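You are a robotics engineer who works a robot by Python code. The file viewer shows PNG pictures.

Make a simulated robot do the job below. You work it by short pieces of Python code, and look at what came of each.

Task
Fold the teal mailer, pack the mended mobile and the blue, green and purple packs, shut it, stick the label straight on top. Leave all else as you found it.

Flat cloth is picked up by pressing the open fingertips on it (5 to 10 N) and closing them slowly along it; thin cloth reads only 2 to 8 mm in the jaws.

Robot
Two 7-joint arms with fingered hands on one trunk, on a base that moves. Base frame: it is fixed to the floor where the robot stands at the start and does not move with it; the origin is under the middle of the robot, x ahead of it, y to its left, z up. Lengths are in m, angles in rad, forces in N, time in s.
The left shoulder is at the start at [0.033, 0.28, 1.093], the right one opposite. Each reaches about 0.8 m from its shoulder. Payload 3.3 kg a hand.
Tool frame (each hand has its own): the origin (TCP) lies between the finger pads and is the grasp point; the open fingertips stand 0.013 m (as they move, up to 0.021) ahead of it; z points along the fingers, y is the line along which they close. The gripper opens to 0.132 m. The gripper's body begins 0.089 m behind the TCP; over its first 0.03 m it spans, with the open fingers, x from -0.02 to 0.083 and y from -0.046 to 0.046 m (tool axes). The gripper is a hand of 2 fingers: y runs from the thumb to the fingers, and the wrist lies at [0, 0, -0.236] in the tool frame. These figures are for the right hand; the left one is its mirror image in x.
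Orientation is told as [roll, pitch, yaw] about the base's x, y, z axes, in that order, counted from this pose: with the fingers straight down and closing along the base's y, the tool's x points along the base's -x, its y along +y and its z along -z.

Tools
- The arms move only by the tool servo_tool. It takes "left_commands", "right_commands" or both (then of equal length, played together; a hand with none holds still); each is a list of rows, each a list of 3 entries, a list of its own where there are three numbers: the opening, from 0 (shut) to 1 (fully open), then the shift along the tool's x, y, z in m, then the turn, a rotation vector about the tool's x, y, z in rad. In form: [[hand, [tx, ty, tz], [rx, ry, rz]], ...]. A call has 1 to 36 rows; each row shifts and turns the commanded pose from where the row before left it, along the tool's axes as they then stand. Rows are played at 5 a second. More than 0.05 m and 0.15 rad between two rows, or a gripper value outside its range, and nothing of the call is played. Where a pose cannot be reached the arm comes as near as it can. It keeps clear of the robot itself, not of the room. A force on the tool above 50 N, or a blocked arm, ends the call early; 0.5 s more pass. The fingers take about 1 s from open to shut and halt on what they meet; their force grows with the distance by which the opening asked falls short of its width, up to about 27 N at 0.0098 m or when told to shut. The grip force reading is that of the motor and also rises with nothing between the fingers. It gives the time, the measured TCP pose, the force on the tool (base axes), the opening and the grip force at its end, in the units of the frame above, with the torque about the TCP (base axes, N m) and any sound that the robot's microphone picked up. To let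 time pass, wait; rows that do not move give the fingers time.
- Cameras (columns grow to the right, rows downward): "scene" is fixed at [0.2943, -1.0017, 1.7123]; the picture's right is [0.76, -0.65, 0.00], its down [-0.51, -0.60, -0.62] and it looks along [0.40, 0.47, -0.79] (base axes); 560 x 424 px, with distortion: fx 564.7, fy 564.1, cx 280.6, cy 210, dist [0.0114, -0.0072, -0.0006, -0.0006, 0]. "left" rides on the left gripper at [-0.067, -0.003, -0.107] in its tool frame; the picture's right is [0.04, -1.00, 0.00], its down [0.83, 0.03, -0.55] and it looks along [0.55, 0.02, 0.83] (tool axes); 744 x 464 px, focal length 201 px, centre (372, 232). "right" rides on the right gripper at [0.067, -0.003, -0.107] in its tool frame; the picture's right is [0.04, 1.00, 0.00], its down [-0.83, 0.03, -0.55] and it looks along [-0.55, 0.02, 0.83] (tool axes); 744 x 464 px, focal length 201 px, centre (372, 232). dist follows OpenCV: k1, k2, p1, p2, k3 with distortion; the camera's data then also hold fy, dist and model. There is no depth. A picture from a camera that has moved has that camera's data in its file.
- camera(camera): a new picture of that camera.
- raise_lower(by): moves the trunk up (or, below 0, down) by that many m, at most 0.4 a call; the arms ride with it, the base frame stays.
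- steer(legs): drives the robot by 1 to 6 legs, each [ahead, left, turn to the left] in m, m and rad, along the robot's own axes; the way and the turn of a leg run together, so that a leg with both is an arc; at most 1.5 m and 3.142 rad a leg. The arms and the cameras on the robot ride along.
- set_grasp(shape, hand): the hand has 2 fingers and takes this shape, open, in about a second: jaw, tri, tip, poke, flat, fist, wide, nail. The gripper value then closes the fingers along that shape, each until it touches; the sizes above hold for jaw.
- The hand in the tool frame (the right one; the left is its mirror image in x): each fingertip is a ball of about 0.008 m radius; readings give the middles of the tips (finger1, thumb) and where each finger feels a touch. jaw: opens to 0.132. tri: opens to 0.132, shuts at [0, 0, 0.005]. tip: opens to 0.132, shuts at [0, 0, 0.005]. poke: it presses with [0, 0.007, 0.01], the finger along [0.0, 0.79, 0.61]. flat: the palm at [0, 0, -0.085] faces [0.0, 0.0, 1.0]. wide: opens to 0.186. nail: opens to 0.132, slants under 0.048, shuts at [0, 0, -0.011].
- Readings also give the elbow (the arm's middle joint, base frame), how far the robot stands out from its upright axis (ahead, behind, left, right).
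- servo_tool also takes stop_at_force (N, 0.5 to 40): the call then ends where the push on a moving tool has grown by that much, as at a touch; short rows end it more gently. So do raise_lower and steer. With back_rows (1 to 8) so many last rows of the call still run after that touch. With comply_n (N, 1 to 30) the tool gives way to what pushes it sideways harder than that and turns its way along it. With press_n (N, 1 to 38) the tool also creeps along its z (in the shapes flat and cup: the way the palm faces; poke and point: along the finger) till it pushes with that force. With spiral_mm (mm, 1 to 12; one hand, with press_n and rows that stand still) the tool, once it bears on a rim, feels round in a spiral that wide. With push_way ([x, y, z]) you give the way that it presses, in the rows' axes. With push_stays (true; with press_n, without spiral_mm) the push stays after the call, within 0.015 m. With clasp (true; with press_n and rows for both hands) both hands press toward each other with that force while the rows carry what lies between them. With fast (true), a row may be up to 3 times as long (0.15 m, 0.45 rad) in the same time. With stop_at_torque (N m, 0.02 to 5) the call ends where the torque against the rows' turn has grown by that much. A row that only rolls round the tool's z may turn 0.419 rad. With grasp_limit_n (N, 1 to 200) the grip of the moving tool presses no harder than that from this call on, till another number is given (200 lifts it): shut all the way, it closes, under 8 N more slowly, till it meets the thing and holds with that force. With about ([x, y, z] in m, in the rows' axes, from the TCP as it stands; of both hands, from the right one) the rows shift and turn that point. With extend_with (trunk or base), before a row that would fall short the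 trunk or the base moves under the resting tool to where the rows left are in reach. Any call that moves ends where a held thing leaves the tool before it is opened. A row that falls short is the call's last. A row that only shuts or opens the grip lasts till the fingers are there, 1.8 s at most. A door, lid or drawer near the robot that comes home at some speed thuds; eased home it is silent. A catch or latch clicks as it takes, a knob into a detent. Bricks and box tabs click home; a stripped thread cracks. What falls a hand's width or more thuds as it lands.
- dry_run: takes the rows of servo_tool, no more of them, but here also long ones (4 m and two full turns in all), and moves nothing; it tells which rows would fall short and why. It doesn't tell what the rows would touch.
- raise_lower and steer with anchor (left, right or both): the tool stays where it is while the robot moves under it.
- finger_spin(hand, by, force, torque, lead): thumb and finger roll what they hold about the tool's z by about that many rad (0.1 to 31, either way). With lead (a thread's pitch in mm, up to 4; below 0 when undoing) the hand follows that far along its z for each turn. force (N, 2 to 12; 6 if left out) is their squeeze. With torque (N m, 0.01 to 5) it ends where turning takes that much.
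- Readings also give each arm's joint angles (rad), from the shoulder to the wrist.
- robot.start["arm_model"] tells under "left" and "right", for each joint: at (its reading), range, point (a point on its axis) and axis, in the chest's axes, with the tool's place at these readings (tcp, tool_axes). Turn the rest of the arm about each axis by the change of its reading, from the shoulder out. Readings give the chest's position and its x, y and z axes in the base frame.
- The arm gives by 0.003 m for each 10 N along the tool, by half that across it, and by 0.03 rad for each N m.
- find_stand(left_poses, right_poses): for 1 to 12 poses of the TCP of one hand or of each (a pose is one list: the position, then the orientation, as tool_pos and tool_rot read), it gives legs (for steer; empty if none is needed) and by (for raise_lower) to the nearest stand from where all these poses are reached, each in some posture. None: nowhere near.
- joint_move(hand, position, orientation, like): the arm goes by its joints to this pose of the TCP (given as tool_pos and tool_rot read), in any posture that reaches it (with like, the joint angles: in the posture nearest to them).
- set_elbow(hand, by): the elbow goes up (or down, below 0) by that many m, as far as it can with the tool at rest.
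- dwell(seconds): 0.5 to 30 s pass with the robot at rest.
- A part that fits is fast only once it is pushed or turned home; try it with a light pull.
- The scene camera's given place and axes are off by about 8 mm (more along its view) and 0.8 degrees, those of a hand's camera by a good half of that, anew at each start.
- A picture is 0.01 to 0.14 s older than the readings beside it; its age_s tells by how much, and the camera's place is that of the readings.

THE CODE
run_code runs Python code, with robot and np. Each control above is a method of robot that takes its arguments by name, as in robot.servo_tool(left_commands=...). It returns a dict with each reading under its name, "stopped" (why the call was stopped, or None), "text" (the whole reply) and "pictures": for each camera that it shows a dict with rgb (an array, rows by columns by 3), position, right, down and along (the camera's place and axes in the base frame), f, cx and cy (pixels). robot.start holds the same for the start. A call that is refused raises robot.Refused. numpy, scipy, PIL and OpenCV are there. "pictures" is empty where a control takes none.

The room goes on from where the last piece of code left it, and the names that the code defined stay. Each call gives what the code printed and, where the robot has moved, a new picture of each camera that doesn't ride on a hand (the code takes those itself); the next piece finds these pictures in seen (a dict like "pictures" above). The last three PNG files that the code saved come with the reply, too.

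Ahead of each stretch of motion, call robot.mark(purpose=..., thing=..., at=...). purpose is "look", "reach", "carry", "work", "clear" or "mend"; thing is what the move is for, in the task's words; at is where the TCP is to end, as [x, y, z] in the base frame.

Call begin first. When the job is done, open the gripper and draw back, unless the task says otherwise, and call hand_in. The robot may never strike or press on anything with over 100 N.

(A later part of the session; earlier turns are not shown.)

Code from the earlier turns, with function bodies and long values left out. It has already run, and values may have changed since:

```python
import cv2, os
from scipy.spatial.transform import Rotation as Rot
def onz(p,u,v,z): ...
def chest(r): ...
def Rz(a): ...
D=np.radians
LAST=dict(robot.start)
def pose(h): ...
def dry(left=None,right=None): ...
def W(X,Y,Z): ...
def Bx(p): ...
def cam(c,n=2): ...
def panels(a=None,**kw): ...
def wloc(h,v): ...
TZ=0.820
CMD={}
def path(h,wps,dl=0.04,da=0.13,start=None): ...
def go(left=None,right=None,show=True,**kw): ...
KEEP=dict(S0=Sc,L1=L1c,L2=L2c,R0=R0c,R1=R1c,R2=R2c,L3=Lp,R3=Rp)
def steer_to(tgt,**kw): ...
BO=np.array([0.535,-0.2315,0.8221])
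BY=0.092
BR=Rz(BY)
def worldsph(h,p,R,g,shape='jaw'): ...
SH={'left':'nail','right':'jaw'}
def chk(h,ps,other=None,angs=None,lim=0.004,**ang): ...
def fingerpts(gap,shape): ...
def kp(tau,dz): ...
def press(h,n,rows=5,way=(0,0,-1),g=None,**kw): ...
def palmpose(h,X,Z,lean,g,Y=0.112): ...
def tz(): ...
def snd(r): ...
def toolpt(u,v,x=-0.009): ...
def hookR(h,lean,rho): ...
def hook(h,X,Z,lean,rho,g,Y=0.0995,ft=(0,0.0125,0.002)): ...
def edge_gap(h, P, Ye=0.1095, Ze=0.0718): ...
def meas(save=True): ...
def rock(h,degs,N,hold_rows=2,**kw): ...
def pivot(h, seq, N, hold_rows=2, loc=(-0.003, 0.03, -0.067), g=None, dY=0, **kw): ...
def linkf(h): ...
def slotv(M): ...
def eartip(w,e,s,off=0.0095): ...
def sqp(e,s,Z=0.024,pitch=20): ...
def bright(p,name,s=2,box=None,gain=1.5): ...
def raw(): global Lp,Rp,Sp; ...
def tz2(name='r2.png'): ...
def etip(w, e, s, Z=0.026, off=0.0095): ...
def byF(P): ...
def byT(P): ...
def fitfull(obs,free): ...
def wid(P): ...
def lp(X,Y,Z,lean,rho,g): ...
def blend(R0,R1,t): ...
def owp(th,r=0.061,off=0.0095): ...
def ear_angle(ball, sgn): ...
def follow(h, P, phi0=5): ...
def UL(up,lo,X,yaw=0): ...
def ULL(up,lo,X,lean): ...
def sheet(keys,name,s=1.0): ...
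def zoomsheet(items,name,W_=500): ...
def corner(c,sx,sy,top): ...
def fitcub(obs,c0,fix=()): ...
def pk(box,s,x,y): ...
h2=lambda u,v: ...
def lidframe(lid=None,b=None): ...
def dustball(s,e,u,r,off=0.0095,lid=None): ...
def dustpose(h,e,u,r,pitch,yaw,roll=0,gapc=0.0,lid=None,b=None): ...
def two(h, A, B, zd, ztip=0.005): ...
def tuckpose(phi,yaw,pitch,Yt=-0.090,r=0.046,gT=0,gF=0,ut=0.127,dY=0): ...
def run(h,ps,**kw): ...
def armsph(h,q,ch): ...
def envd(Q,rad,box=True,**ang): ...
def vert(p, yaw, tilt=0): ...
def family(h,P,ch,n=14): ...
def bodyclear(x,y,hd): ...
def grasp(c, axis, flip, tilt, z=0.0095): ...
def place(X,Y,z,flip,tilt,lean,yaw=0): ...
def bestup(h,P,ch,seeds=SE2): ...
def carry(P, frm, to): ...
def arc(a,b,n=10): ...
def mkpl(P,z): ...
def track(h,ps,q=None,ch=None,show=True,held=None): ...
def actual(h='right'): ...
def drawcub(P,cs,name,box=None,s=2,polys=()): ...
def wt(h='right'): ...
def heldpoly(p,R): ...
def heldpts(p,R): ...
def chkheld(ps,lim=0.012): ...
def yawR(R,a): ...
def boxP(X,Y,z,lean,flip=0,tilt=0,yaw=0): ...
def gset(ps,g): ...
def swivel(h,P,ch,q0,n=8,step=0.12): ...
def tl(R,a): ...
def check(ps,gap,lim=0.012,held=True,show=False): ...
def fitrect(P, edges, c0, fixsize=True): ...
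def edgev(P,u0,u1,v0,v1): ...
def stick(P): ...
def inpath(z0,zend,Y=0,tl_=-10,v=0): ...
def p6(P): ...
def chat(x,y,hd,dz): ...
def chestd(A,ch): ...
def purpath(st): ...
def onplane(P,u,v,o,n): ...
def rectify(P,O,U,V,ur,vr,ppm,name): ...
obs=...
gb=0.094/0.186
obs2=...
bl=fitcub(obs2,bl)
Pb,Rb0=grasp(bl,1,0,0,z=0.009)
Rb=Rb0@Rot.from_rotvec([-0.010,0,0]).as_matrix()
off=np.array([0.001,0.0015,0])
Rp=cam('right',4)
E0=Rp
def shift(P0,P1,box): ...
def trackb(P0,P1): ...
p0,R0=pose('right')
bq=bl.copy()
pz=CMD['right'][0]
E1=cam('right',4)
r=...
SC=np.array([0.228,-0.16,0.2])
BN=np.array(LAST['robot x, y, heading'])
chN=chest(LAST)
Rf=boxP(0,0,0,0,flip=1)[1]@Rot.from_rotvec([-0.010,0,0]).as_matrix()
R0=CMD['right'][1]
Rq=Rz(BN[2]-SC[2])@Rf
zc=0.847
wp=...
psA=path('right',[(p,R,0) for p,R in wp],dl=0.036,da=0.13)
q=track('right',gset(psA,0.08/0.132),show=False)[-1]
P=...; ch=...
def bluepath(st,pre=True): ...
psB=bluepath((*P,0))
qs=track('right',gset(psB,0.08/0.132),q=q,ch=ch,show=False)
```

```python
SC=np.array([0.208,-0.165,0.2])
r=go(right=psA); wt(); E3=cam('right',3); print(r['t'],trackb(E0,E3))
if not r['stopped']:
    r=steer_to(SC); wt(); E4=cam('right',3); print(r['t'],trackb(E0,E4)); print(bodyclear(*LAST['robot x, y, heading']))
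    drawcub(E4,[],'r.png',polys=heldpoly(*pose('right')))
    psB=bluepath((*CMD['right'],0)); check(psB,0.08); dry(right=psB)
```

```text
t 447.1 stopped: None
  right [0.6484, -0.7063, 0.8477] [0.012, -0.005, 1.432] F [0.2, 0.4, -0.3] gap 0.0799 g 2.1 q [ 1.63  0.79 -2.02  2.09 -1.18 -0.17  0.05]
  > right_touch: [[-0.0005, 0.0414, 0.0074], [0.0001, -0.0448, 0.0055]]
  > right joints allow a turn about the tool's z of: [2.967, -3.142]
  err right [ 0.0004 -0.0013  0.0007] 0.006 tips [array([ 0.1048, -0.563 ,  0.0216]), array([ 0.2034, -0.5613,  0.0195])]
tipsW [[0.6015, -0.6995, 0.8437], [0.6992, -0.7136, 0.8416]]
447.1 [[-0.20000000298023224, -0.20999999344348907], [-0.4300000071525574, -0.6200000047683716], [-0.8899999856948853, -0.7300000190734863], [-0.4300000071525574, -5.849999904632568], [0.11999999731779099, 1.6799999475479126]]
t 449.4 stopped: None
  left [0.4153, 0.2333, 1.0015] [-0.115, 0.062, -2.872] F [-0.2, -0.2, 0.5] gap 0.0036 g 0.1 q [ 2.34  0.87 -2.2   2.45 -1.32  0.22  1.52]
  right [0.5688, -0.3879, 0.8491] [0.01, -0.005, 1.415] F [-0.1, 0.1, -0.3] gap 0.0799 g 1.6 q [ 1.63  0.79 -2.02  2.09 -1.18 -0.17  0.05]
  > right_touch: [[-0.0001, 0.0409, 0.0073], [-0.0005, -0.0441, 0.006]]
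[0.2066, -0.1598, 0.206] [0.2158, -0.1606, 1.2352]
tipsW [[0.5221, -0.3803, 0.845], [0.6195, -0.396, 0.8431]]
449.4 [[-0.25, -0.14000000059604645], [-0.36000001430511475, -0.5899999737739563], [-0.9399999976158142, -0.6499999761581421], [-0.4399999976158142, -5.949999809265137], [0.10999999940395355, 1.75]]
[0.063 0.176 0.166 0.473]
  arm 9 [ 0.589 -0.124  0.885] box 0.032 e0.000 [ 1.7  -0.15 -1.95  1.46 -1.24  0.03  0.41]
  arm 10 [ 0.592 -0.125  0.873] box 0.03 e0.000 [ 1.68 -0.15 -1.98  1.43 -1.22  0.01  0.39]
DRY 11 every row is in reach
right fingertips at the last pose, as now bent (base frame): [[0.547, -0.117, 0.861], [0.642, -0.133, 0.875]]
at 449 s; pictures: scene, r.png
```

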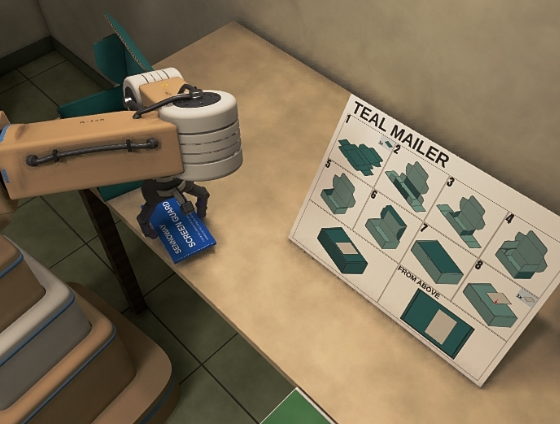

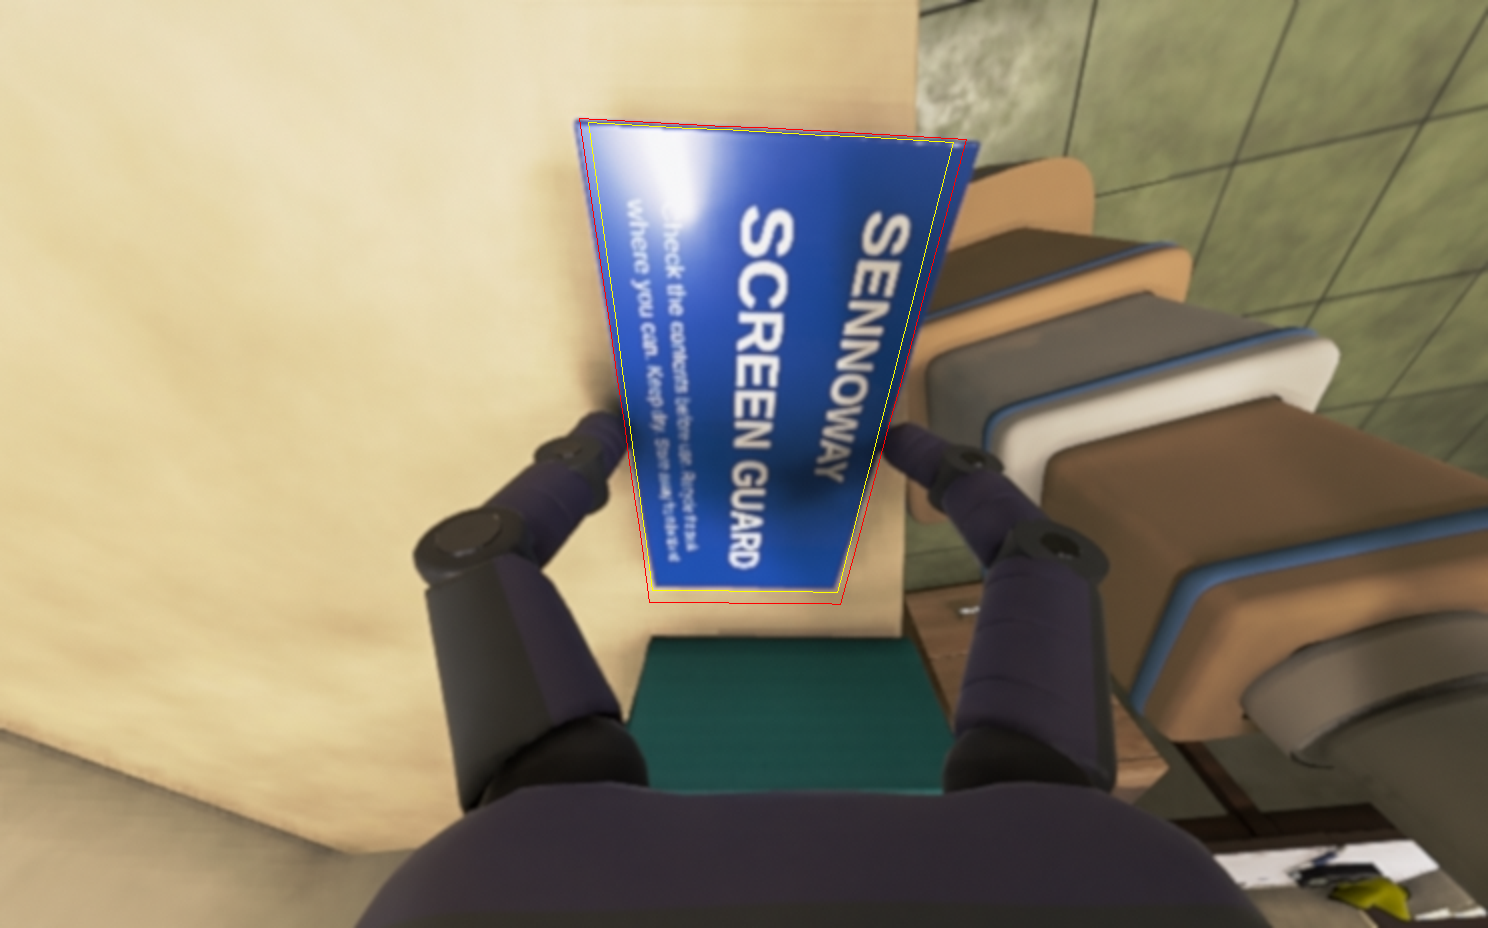

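```python
robot.mark(purpose='carry',thing='blue pack',at=[0.575,-0.352,0.834])
Pq=boxP(0.020,-0.226,0.0075,0,flip=1)[0]
r=go(right=path('right',[(Pq+[0,-0.012,0.008],Rf,0,1),(Pq+[0,0,0.002],Rf,0,1)])); wt()
r=press('right',7,rows=5,grasp_limit_n=1); wt()
r=press('right',3,rows=3,grasp_limit_n=2); wt()
E5=cam('right',3); print(r['t'],trackb(E0,E5)); drawcub(E5,[],'r.png',polys=heldpoly(*pose('right'))+[BO+V@BR.T for k,V in panels().items() if k in('f','b','oR','dR')])
psB=bluepath((*CMD['right'],0)); check(psB,0.08); dry(right=psB)
```

```text
t 450.3 stopped: None
  right [0.5706, -0.3539, 0.8362] [0.01, -0.003, 1.415] F [0.7, -0.3, -0.4] gap 0.0799 g 1.9 q [ 1.58  0.67 -2.    2.02 -1.18 -0.18  0.1 ]
  > right_touch: [[0.0004, 0.0408, 0.0076], [-0.0003, -0.0437, 0.006]]
  > right joints allow a turn about the tool's z of: [2.967, -3.142]
  err right [-0.0009 -0.0006 -0.0004] 0.005 tips [array([-0.0282, -0.2267,  0.01  ]), array([ 0.0705, -0.2267,  0.0081])]
tipsW [[0.5239, -0.3463, 0.8321], [0.6213, -0.362, 0.8302]]
t 451.5 stopped: None
  right [0.5707, -0.3546, 0.8338] [0.008, -0.003, 1.416] F [0.5, -2.0, 10.1] gap 0.0793 g 1.2 q [ 1.57  0.67 -2.    2.01 -1.17 -0.18  0.09]
  > left_mean force: [0.09, -0.19, 0.0]
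  > right_mean force: [-0.1, -0.6, 4.16]
  > right_touch: [[0.0003, 0.0466, 0.012], [0.0018, -0.0534, 0.0098]]
  > right joints allow a turn about the tool's z of: [2.967, -3.142]
[array([-0.028 , -0.2275,  0.0075]), array([ 0.0696, -0.2274,  0.0071])] [[-0.0002, 0.0473, 0.0046], [0.0003, -0.0503, 0.0042]]
tipsW [[0.524, -0.3471, 0.8296], [0.6203, -0.3626, 0.8292]]
t 452.5 stopped: None
  right [0.5706, -0.3545, 0.8343] [0.012, -0.003, 1.416] F [0.2, -0.3, 0.6] gap 0.0798 g 1.8 q [ 1.58  0.67 -2.    2.01 -1.17 -0.18  0.09]
  > left_mean force: [0.09, -0.09, 0.28]
  > right_mean force: [-0.18, -0.88, 4.35]
  > right_touch: [[-0.0002, 0.0407, 0.0065], [-0.0009, -0.0437, 0.0049]]
  > right joints allow a turn about the tool's z of: [2.967, -3.142]
[array([-0.0281, -0.2274,  0.0082]), array([ 0.0695, -0.2274,  0.0074])] [[-0.0002, 0.0473, 0.0046], [0.0003, -0.0503, 0.0042]]
tipsW [[0.5238, -0.347, 0.8303], [0.6202, -0.3625, 0.8295]]
452.5 [[-0.33000001311302185, -0.17000000178813934], [-0.3199999928474426, -0.14000000059604645], [-0.6299999952316284, -0.23000000417232513], [-0.41999998688697815, -0.5099999904632568], [-0.44999998807907104, -0.10999999940395355]]
  arm 9 [ 0.589 -0.124  0.885] box 0.032 e0.000 [ 1.7  -0.15 -1.95  1.45 -1.25  0.02  0.4 ]
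  arm 10 [ 0.592 -0.125  0.873] box 0.03 e0.000 [ 1.67 -0.15 -1.97  1.42 -1.23  0.01  0.38]
DRY 11 every row is in reach
right fingertips at the last pose, as now bent (base frame): [[0.547, -0.117, 0.862], [0.642, -0.133, 0.877]]
at 453 s; pictures: scene, r.png
```

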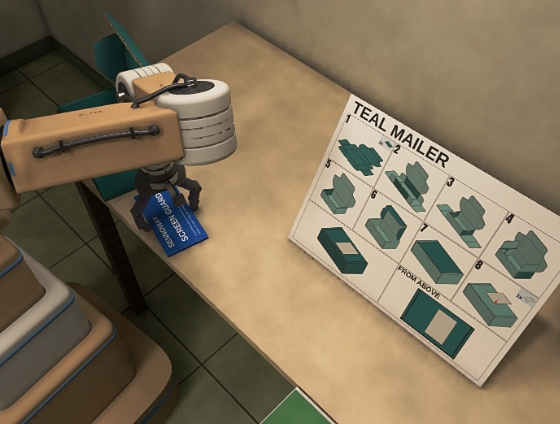

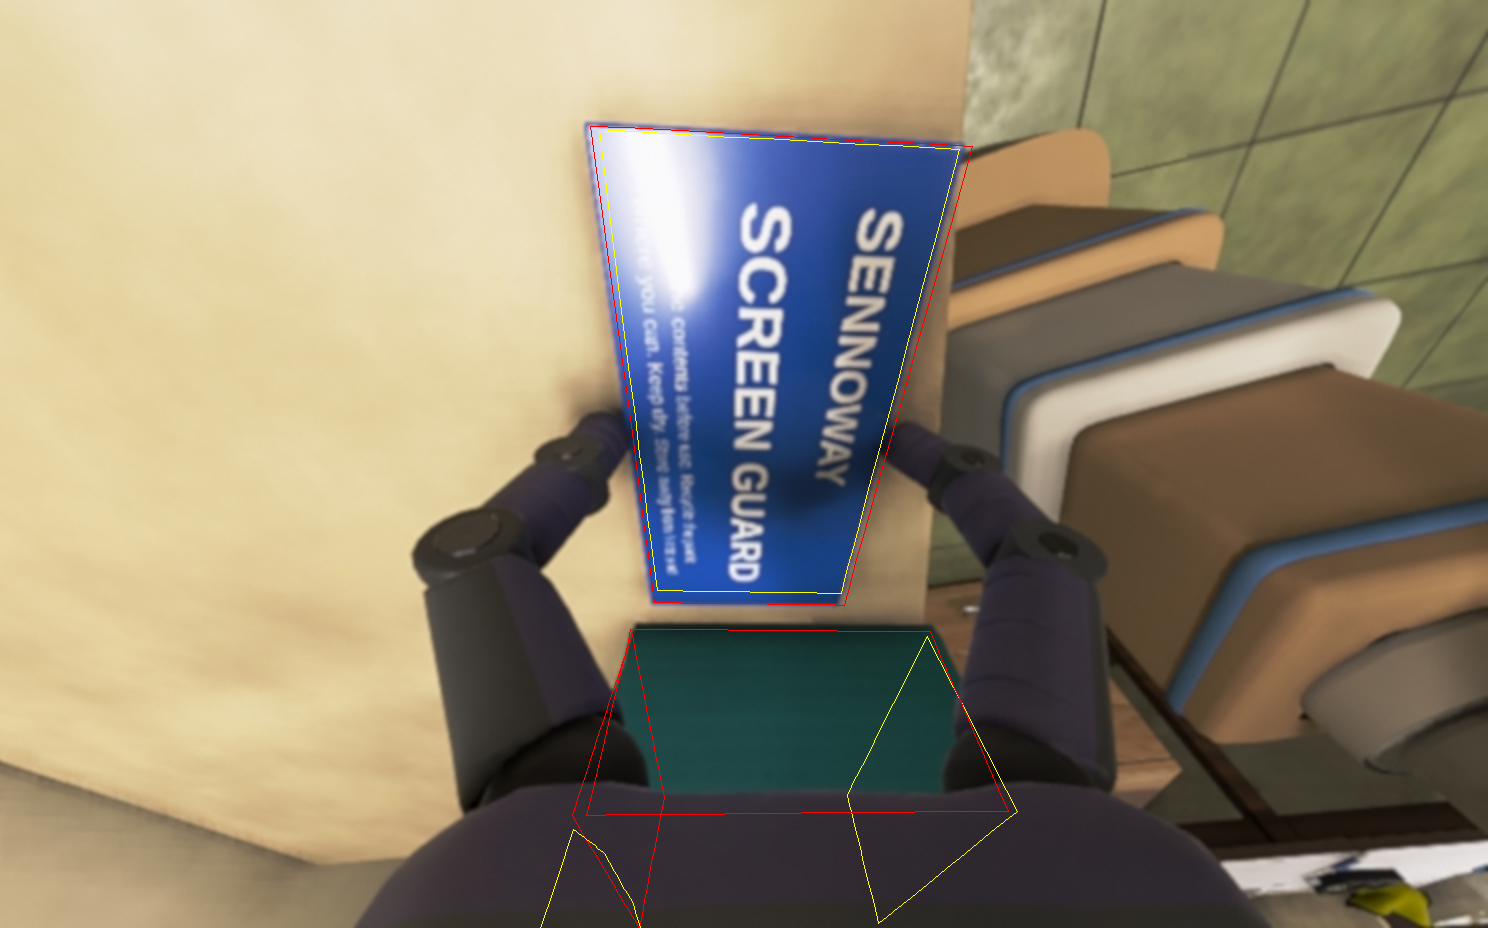

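```python
robot.mark(purpose='carry',thing='blue pack',at=[0.592,-0.125,0.862])
r=go(right=psB+[(*boxP(0.005,0.003,0.038,7,flip=1),0)]); wt(); actual()
Rp=cam('right',2); drawcub(Rp,[],'r.png',polys=heldpoly(*pose('right'))+[BO+V@BR.T for k,V in panels().items() if k in('f','b','iR','iL','base')])
```

```text
t 453.5 stopped: stopped in row 3 (right hand): the held thing left the tool; the commanded pose is now the measured one
  right [0.5674, -0.3484, 0.882] [-0.009, -0.004, 1.408] F [0.0, -0.5, -0.7] gap 0.0641 g 0.0 q [ 1.69  0.67 -1.96  2.14 -1.25 -0.11  0.24]
  > right joints allow a turn about the tool's z of: [2.793, -3.316]
  > stopped in row 3 (right hand): the held thing left the tool; the commanded pose is now the measured one
  err right [-0.0252 -0.2237  0.0169] 0.113 tips [array([-0.0225, -0.222 ,  0.0545]), array([ 0.0581, -0.2213,  0.0566])]
tipsW [[0.5302, -0.3426, 0.8766], [0.6099, -0.3548, 0.8787]]
elbow [0.5588, -0.5354, 1.2556] arm {'card': 0.259, 'wall': 0.468, 'table': 0.193, 'box': 0.075} hand {'card': 0.221, 'wall': 0.493, 'table': 0.049, 'box': 0.084} chest [0.2167, -0.1592, 1.2386]
at 454 s; pictures: scene, r.png
```

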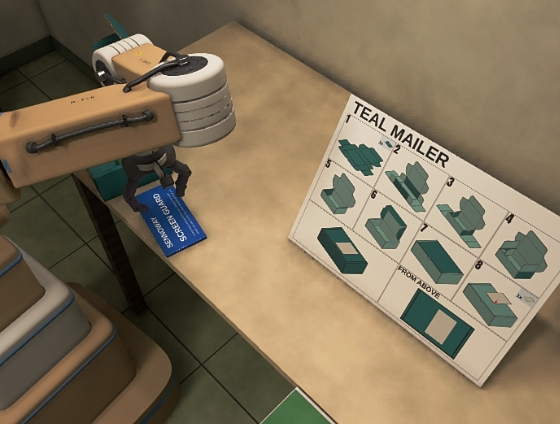

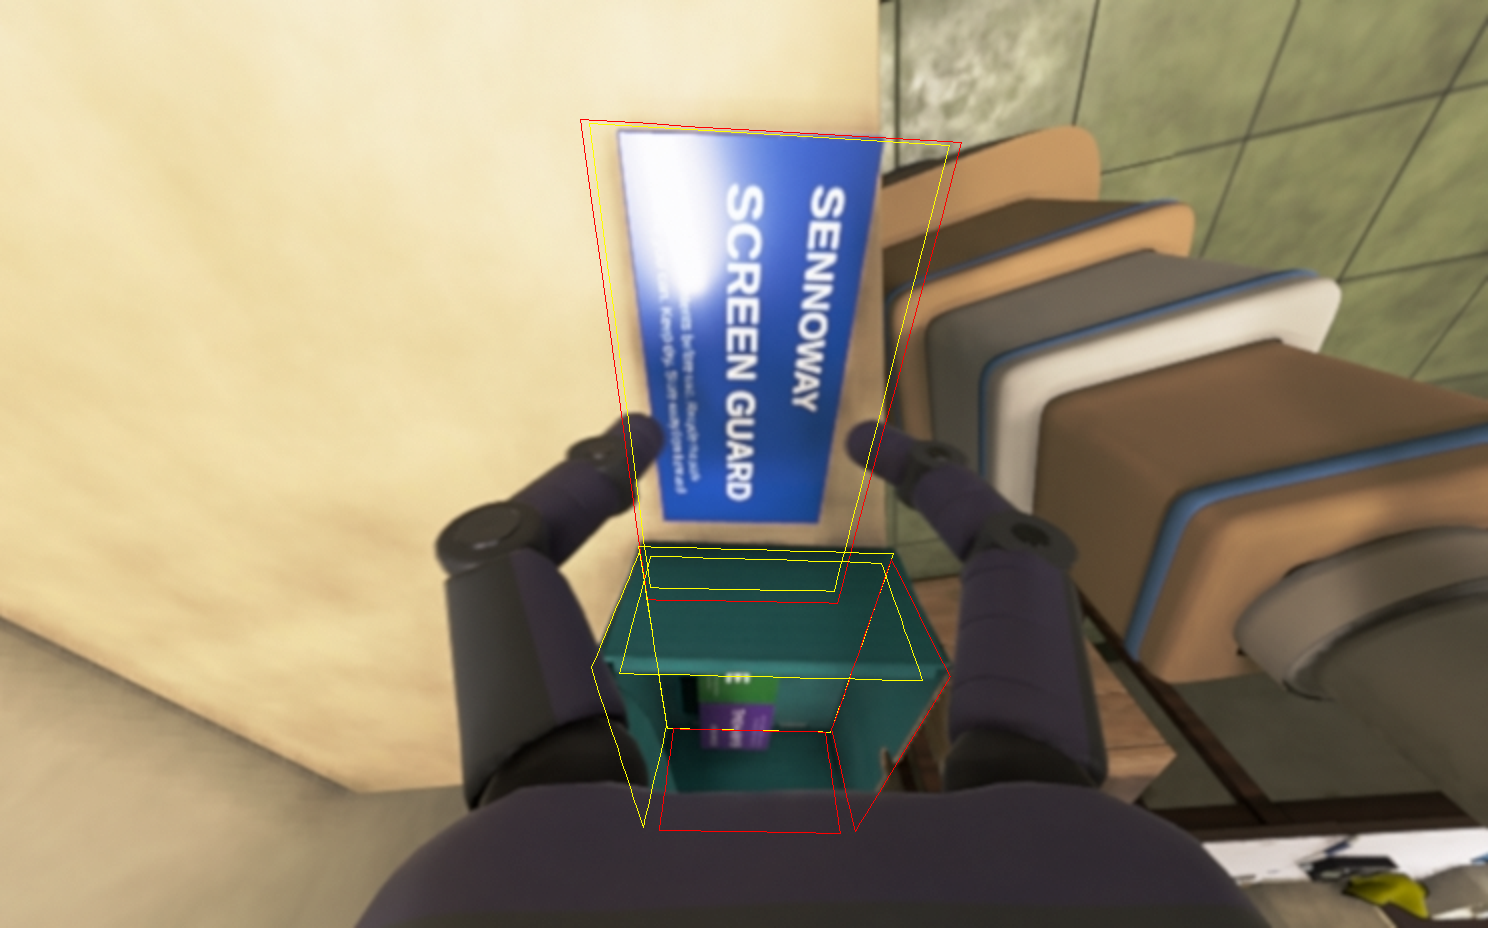

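```python
KEEP['R18']=Rp
obs3=[('R18',k,x/2-.5,y/2-.5) for k,x,y in [((-1,-1,1),618,130),((-1,1,1),884,139),((1,1,1),819,523),((1,-1,1),664,520)]]
b3=fitcub(obs3,[0.572,-0.355,BY+np.pi/2,0.164,0.085,0.0065],fix=(3,4,5)); print(Bx([b3[0],b3[1],TZ]),np.degrees(b3[2]-BY))
ed=[onz(Rp,u/2-.5,v/2-.5,TZ) for u,v in [(878,5),(883,300),(886,520)]]; print([Bx(e).round(4) for e in ed],[round(float(e[0]-(0.48-0.0785*e[1])),4) for e in ed])
ed=[onz(E5,u/2-.5,v/2-.5,TZ) for u,v in [(973,5),(950,300),(926,610)]]; print([Bx(e).round(4) for e in ed],[round(float(e[0]-(0.48-0.0785*e[1])),4) for e in ed])
print([np.round(x,4) for x in fingerpts(0.114,'jaw')])
```

```text
[ 0.5689 -0.3502  1.4244  0.164   0.085   0.0065] res [-0.9, 0.0, 1.2, -0.2, 0.2, 0.8, -0.4, 0.6]
[ 0.0169 -0.2234 -0.0021] 90.78222242788435
[array([-0.0168, -0.3361, -0.0021]), array([-0.0367, -0.2568, -0.0021]), array([-0.0654, -0.1411, -0.0021])] [0.0019, 0.0012, 0.0007]
[array([-0.0195, -0.3306, -0.0021]), array([-0.0337, -0.2735, -0.0021]), array([-0.0694, -0.1311, -0.0021])] [0.0006, 0.0002, -0.0008]
[array([ 0.031, -0.089]), array([ 0.0614, -0.0519]), array([ 0.0636, -0.016 ]), array([0.065, 0.005])]
at 454 s; pictures: none, as the robot has not moved
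```

```python
gw=0.116/0.186; Yp=-0.2235
robot.mark(purpose='mend',thing='blue pack',at=[0.546,-0.347,0.83])
def bp(X,z,lean=2.8,Y=None): return boxP(X,Yp if Y is None else Y,z-0.0021,lean,flip=1,yaw=0.5)
ps=[(p,R,gw) for p,R,_ in path('right',[(*bp(0.007,0.035),gw,4),(*bp(0.007,0.022),gw,2)])]
r=run('right',ps); wt()
if abs(r['right_finger_gap']-0.116)<0.004:
    r=go(right=path('right',[(*bp(0.007,0.010),gw,2),(*bp(0.007,0.001),gw,3)]),stop_at_force=2.0); wt(); print(r['right_torque'])
Rp=cam('right',3); drawcub(Rp,[b3],'r.png')
```

```text
t 455.6 stopped: None
  right [0.56, -0.3487, 0.8485] [-0.047, 0.005, 1.42] F [-0.6, 0.4, -0.5] gap 0.1154 g 0.1 q [ 1.6   0.64 -2.    2.13 -1.22 -0.26  0.24]
  > right joints allow a turn about the tool's z of: [2.793, -3.316]
  err right [0.0011 0.     0.0015] 0.005 tips [array([-0.058 , -0.2241,  0.0187]), array([ 0.0734, -0.2229,  0.0249])]
tipsW [[0.4948, -0.339, 0.8408], [0.6248, -0.3588, 0.847]]
t 457.5 stopped: stopped in row 5 (right hand): the force on the tool changed by as much as was asked; the commanded pose now lies on the row's line, as far along as the tool got
  right [0.5594, -0.3489, 0.8288] [-0.049, 0.003, 1.419] F [-0.2, 0.1, 0.4] gap 0.1155 g 0.0 q [ 1.54  0.63 -2.01  2.08 -1.18 -0.3   0.2 ]
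  > right_touch: [-, [-0.0007, -0.0659, 0.0109]]
  > right joints allow a turn about the tool's z of: [2.793, -3.316]
  > stopped in row 5 (right hand): the force on the tool changed by as much as was asked; the commanded pose now lies on the row's line, as far along as the tool got
  err right [ 0.0005 -0.0002  0.0028] 0.003 tips [array([-0.0586, -0.2244, -0.0011]), array([ 0.0746, -0.2229,  0.0055])]
tipsW [[0.4942, -0.3392, 0.821], [0.6259, -0.359, 0.8276]]
[-0.01, -0.03, 0.06]
at 458 s; pictures: scene, r.png
```

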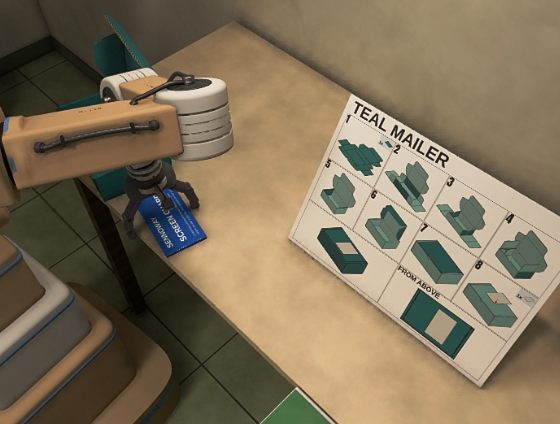

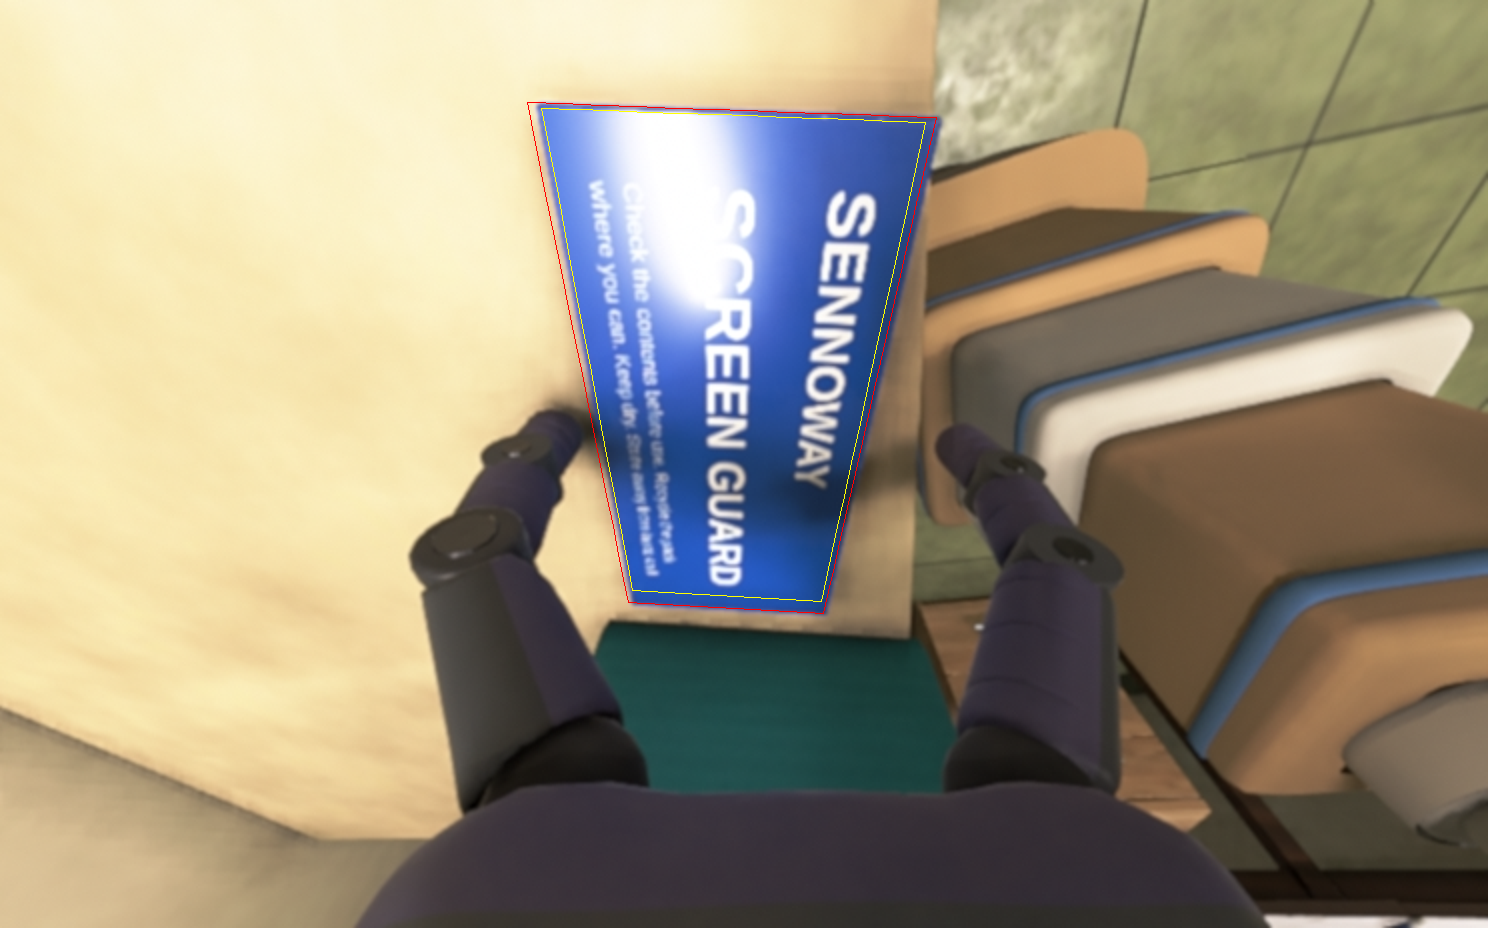

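```python
c0=CMD['right'][0]; R2=bp(0,0,2.4)[1]; dX=BR@np.array([-0.015,0,0])
ps=[(c0+dX*t,R2,gw if t<0.6 else 0.0) for t in (0.25,0.5,0.75,1,1,1,1,1)]
r=go(right=ps,press_n=2.0,push_way=wloc('right',[0,0,-1]),grasp_limit_n=3); wt(); print(r['right_torque'])
Rp=cam('right',3); E6=Rp; drawcub(Rp,[b3],'r.png')
```

```text
t 459.6 stopped: None
  right [0.5456, -0.3452, 0.8276] [-0.043, -0.002, 1.419] F [-0.7, 0.7, 1.3] gap 0.0869 g 1.0 q [ 1.53  0.62 -2.01  2.13 -1.2  -0.33  0.25]
  > left_mean force: [0.05, -0.19, -0.1]
  > right_mean force: [-0.4, 0.11, 1.53]
  > right_touch: [[-0.0026, 0.0381, 0.0076], [0.0008, -0.0637, 0.0127]]
  > right joints allow a turn about the tool's z of: [2.793, -3.316]
  err right [ 0.0006  0.0013 -0.0004] 0.003 tips [array([-0.0519, -0.2226, -0.0008]), array([ 0.0589, -0.2222,  0.004 ])]
tipsW [[0.5011, -0.3385, 0.8213], [0.6106, -0.3557, 0.8261]]
[-0.01, -0.07, 0.03]
at 460 s; pictures: scene, r.png
```

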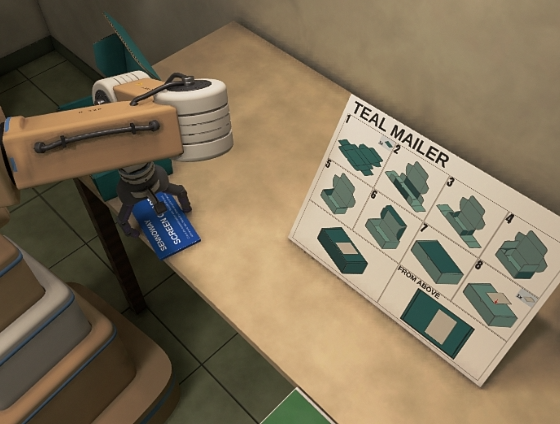

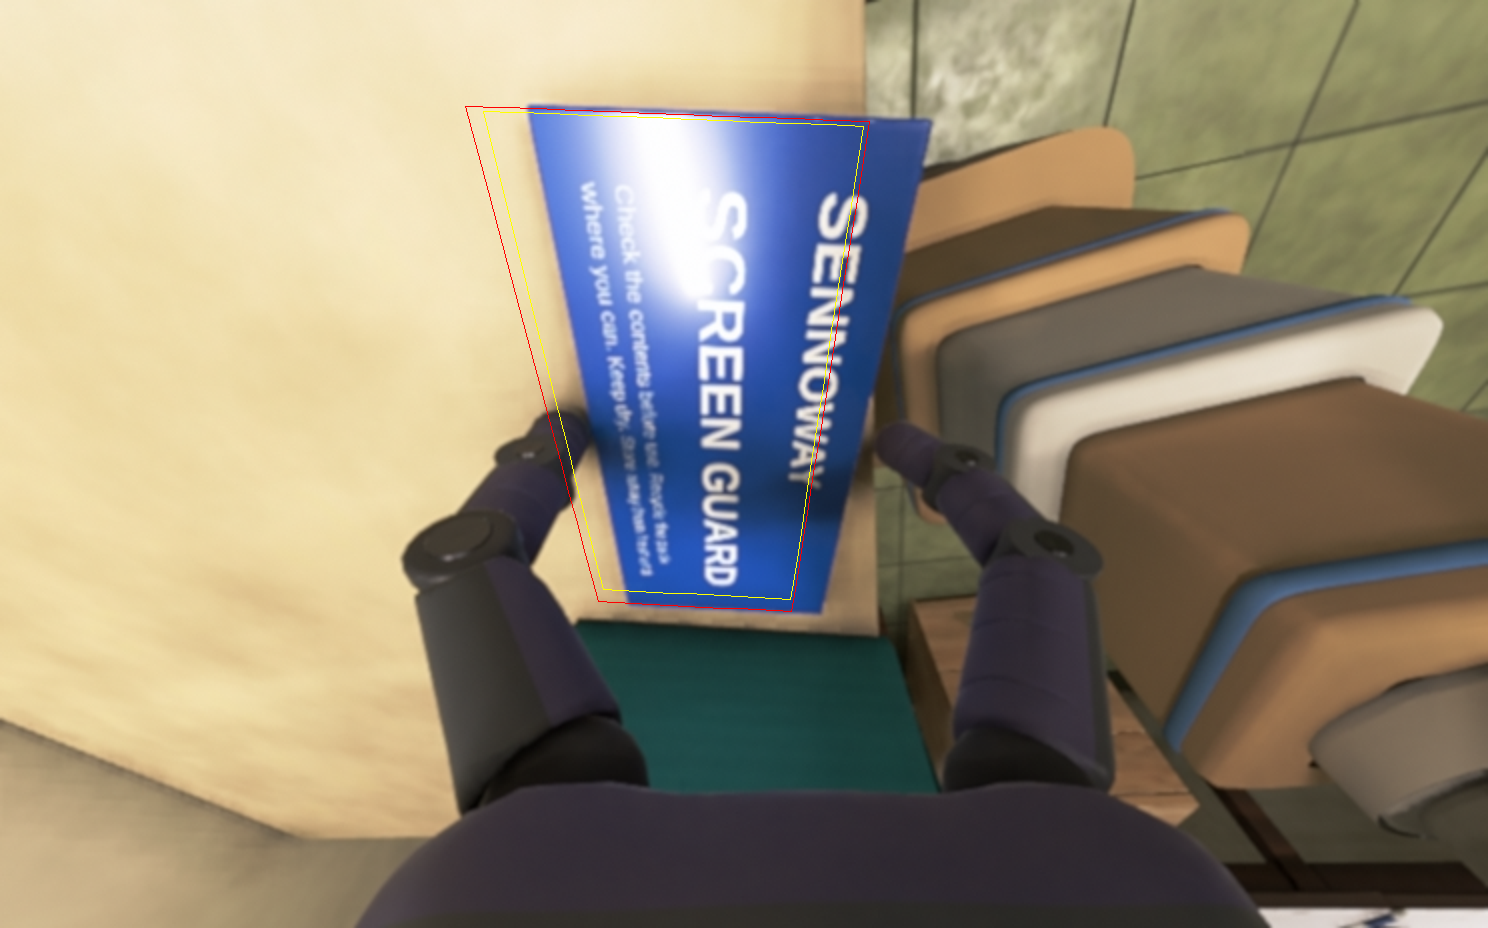

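```python
c0=CMD['right'][0]; dX=BR@np.array([-0.009,0,0])
ps=[(c0+dX*t+[0,0,0.0004],R2,0.0) for t in (0.33,0.67,1,1,1,1,1)]
r=go(right=ps,press_n=1.0,push_way=wloc('right',[0,0,-1]),grasp_limit_n=3); wt(); print(r['right_torque'],r['right_fingertips'])
Rp=cam('right',3); E6=Rp; drawcub(Rp,[b3],'r.png',(230,40,520,330),4)
```

```text
t 461.1 stopped: None
  right [0.5376, -0.3443, 0.8299] [-0.043, -0.002, 1.419] F [0.9, 0.3, 1.7] gap 0.0751 g 3.1 q [ 1.53  0.61 -2.01  2.16 -1.21 -0.34  0.29]
  > left_mean force: [-0.03, 0.14, 0.27]
  > right_mean force: [0.05, 0.05, 1.31]
  > right_touch: [[0.0003, 0.0361, 0.0047], [0.0005, -0.0514, 0.007]]
  > right joints allow a turn about the tool's z of: [2.618, -3.316]
  err right [ 0.0022 -0.0001  0.0011] 0.003 tips [array([-0.0558, -0.2229,  0.0008]), array([ 0.0417, -0.2227,  0.0052])]
tipsW [[0.4972, -0.3382, 0.8229], [0.5935, -0.3535, 0.8273]]
[-0.01, -0.06, 0.02] [[0.0001, 0.0411, 0.0052], [0.0006, -0.0565, 0.005]]
at 461 s; pictures: scene, r.png
```

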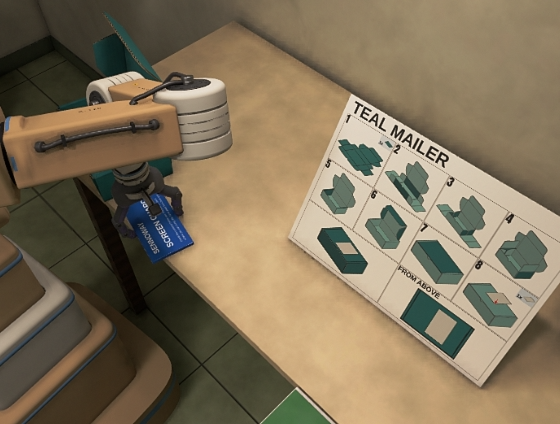

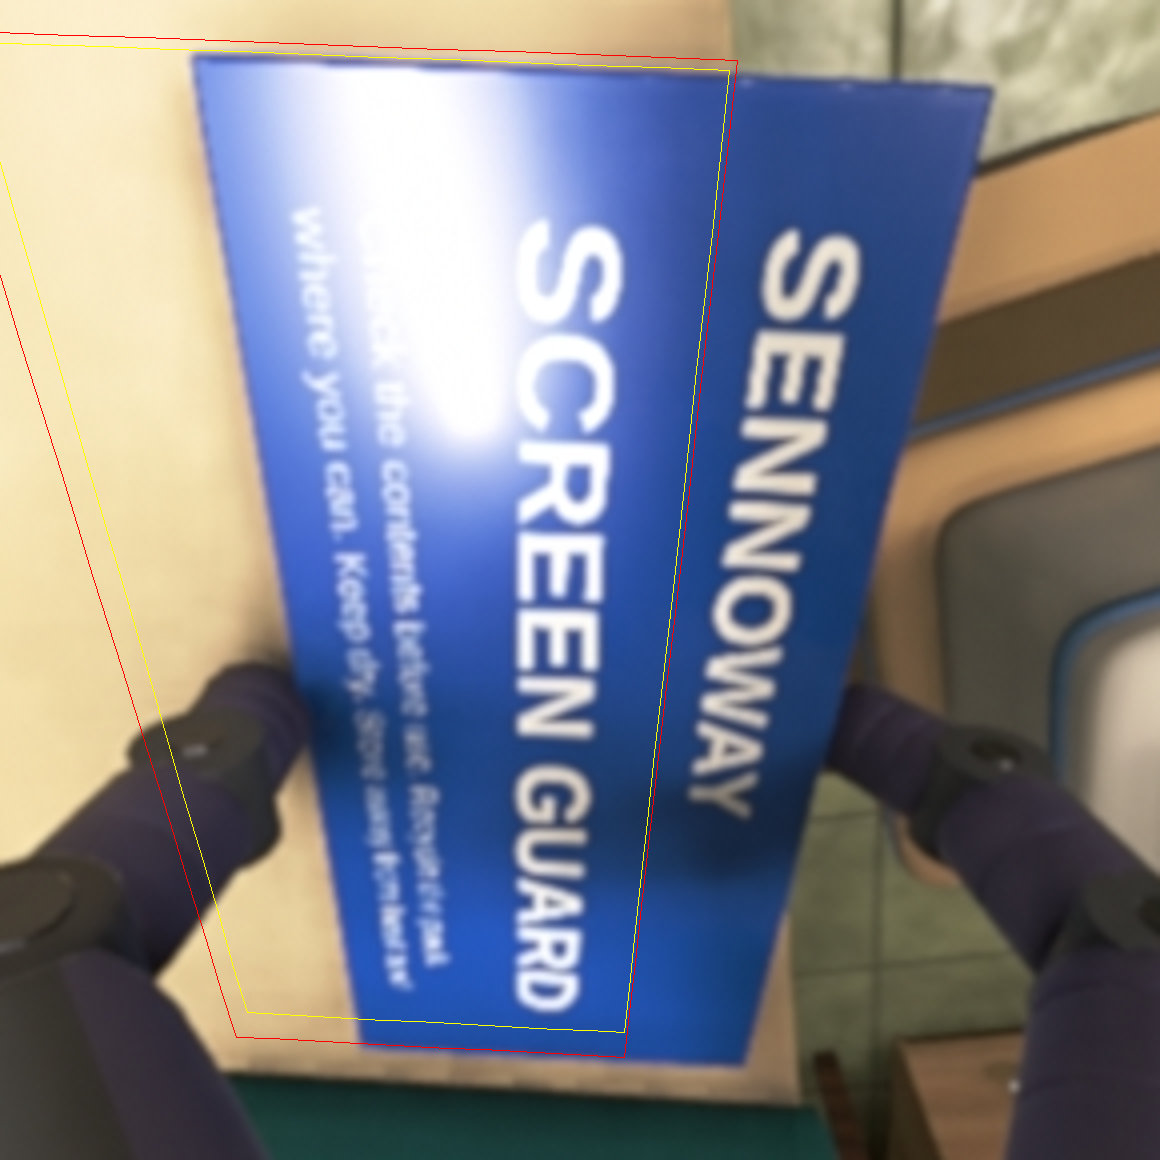

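```python
p0,R0=pose('right'); c=W(-0.007,-0.2235,0); bq=np.array([c[0],c[1],BY+np.pi/2+D(0.5),0.164,0.085,0.0065]); HELD=np.array([R0.T@(corner(bq,sx,sy,t)-p0) for sx in(-1,1) for sy in(-1,1) for t in(0,1)])
robot.mark(purpose='carry',thing='blue pack',at=[0.585,-0.124,0.862])
c0=CMD['right'][0]; ex=BR[:,0]
r=go(right=[(c0+[0,0,0.003],R2,0),(c0+[0,0,0.008]+ex*0.001,R2,0),(c0+[0,0,0.015]+ex*0.006,R2,0),(c0+[0,0,0.021]+ex*0.010,R2,0)]); wt(); print(r['right_fingertips'])
E7=cam('right',3); print(r['t'],trackb(E6,E7)); drawcub(E7,[],'r.png',polys=heldpoly(*pose('right')))
f=lambda *a,**k: boxP(*a,flip=1,**k)
wp=[f(-0.005,-0.223,0.034,2.4),f(-0.007,-0.222,0.056,2.6),f(-0.015,-0.220,0.081,3),f(-0.034,-0.207,0.100,4.5),f(-0.052,-0.177,0.108,6.5),f(-0.061,-0.140,0.109,8),f(-0.061,-0.100,0.109,8),f(-0.056,-0.060,0.109,8),f(-0.046,-0.022,0.108,8),f(-0.032,0.002,0.100,8),f(-0.016,0.003,0.080,8),f(-0.006,0.003,0.058,7.5),f(-0.003,0.003,0.044,7),f(-0.002,0.003,0.038,6.5)]
psB=path('right',[(p,R,0,1) for p,R in wp]); print(len(psB)); check(psB,0.088); dry(right=psB)
```

```text
t 462.2 stopped: None
  right [0.5458, -0.3459, 0.8501] [-0.039, 0.004, 1.42] F [0.5, -0.3, -0.4] gap 0.0752 g 3.1 q [ 1.58  0.62 -1.98  2.17 -1.24 -0.27  0.3 ]
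  > right_touch: [[-0.0007, 0.0359, 0.0045], [0.0007, -0.0484, 0.0041]]
  > right joints allow a turn about the tool's z of: [2.618, -3.316]
  err right [-0.0003  0.0002  0.0003] 0.005 tips [array([-0.0475, -0.2233,  0.0212]), array([ 0.0501, -0.2229,  0.0252])]
tipsW [[0.5054, -0.3399, 0.8433], [0.6017, -0.355, 0.8473]]
[[0.0001, 0.0411, 0.0052], [0.0006, -0.0565, 0.005]]
462.2 [[0.23000000417232513, -0.23000000417232513], [0.11999999731779099, -0.07999999821186066], [0.10999999940395355, -0.029999999329447746], [0.14000000059604645, -0.6499999761581421], [0.1599999964237213, 0.09000000357627869]]
14
  arm 11 [ 0.582 -0.123  0.885] box 0.038 e0.000 [ 1.68 -0.14 -1.94  1.47 -1.25  0.01  0.41]
  arm 12 [ 0.585 -0.123  0.871] box 0.034 e0.000 [ 1.65 -0.15 -1.96  1.43 -1.22  0.01  0.38]
  arm 13 [ 0.586 -0.124  0.865] box 0.031 e0.000 [ 1.64 -0.15 -1.97  1.41 -1.21  0.01  0.36]
   right 10 f:Ftip5
   right 11 f:Fmid7
   right 12 f:Fmid5
   right 13 f:Fmid5
DRY 14 every row is in reach
right fingertips at the last pose, as now bent (base frame): [[0.546, -0.117, 0.855], [0.641, -0.132, 0.866]]
at 462 s; pictures: scene, r.png
```

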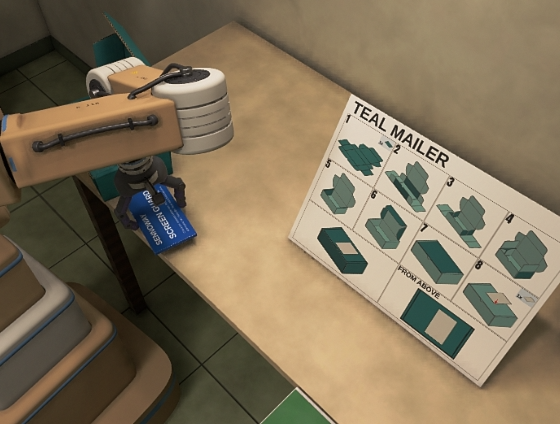

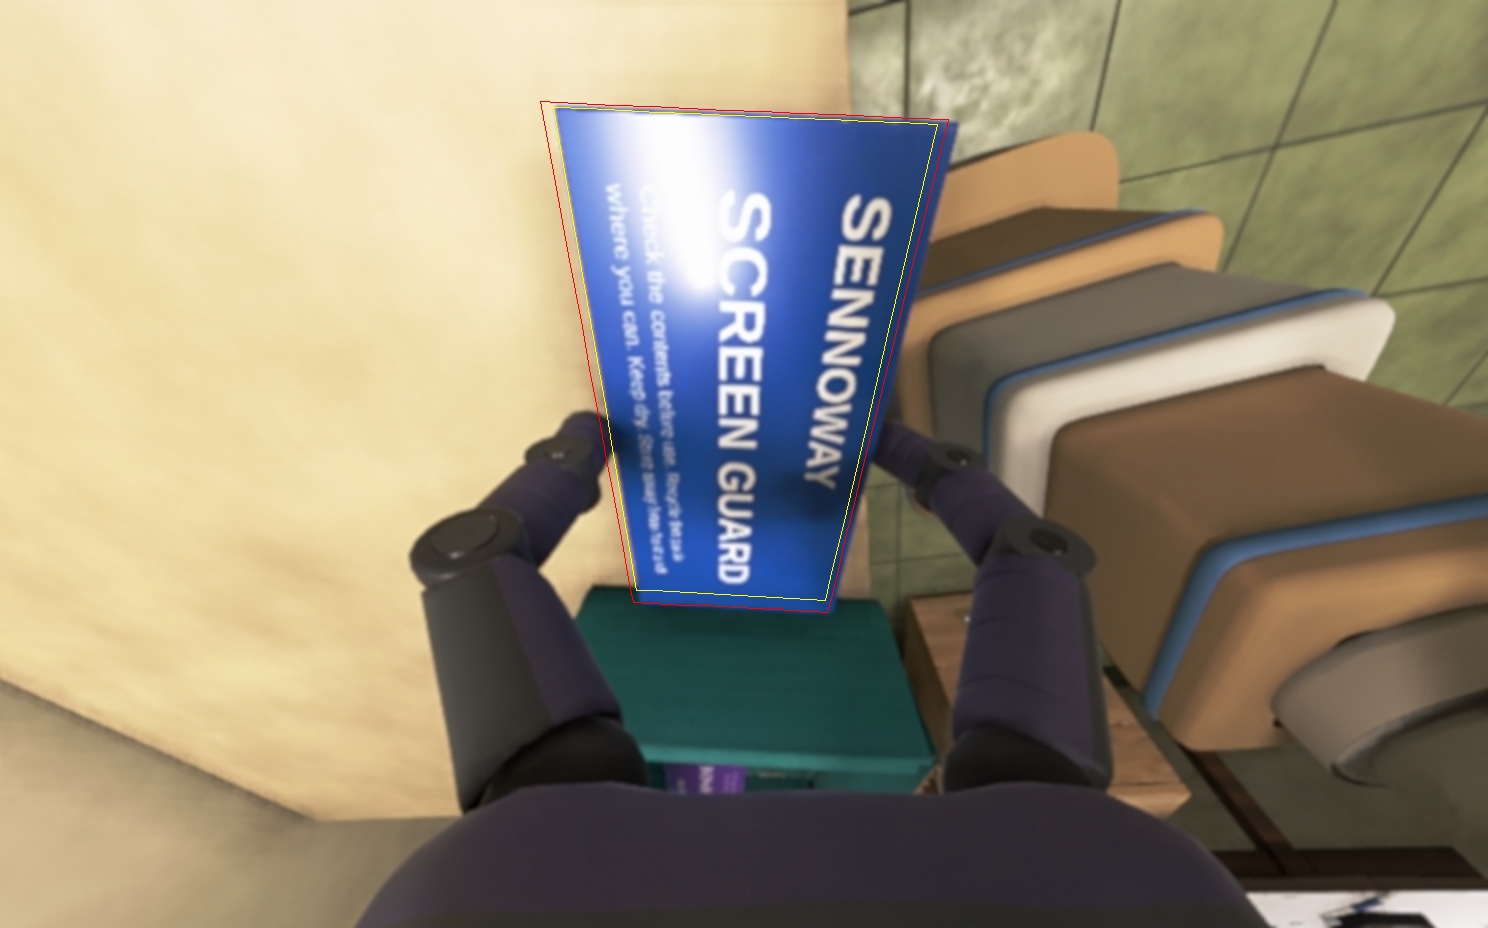

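```python
r=go(right=psB); wt(); actual()
Rp=cam('right',2); drawcub(Rp,[],'r.png',polys=heldpoly(*pose('right'))+[BO+V@BR.T for k,V in panels().items() if k in('f','b','iR','iL','base')]); print(trackb(E6,Rp))
```

```text
t 466.1 stopped: None
  right [0.5848, -0.1233, 0.8645] [-0.113, 0.003, 1.41] F [0.4, 0.3, 0.2] gap 0.0752 g 2.6 q [ 1.72 -0.19 -2.1   1.45 -1.09  0.09  0.45]
  > right_touch: [[-0.0005, 0.0361, 0.0046], [-0.0002, -0.0488, 0.0039]]
  > right joints allow a turn about the tool's z of: [2.793, -1.396]
  err right [-0.0009  0.0003 -0.0006] 0.003 tips [array([-0.0444,  0.0033,  0.0321]), array([0.0532, 0.0025, 0.0438])]
tipsW [[0.5445, -0.1167, 0.8542], [0.6407, -0.133, 0.8659]]
elbow [0.5446, -0.2954, 1.2632] arm {'card': 0.344, 'wall': 0.477, 'table': 0.174, 'box': 0.034} hand {'card': 0.383, 'wall': 0.463, 'table': 0.031, 'box': 0.024} chest [0.2151, -0.1586, 1.2392]
[[0.20999999344348907, -0.029999999329447746], [0.03999999910593033, 0.20999999344348907], [-0.07999999821186066, 0.20000000298023224], [-0.10999999940395355, -0.8999999761581421], [0.10999999940395355, 0.46000000834465027]]
at 466 s; pictures: scene, r.png
```

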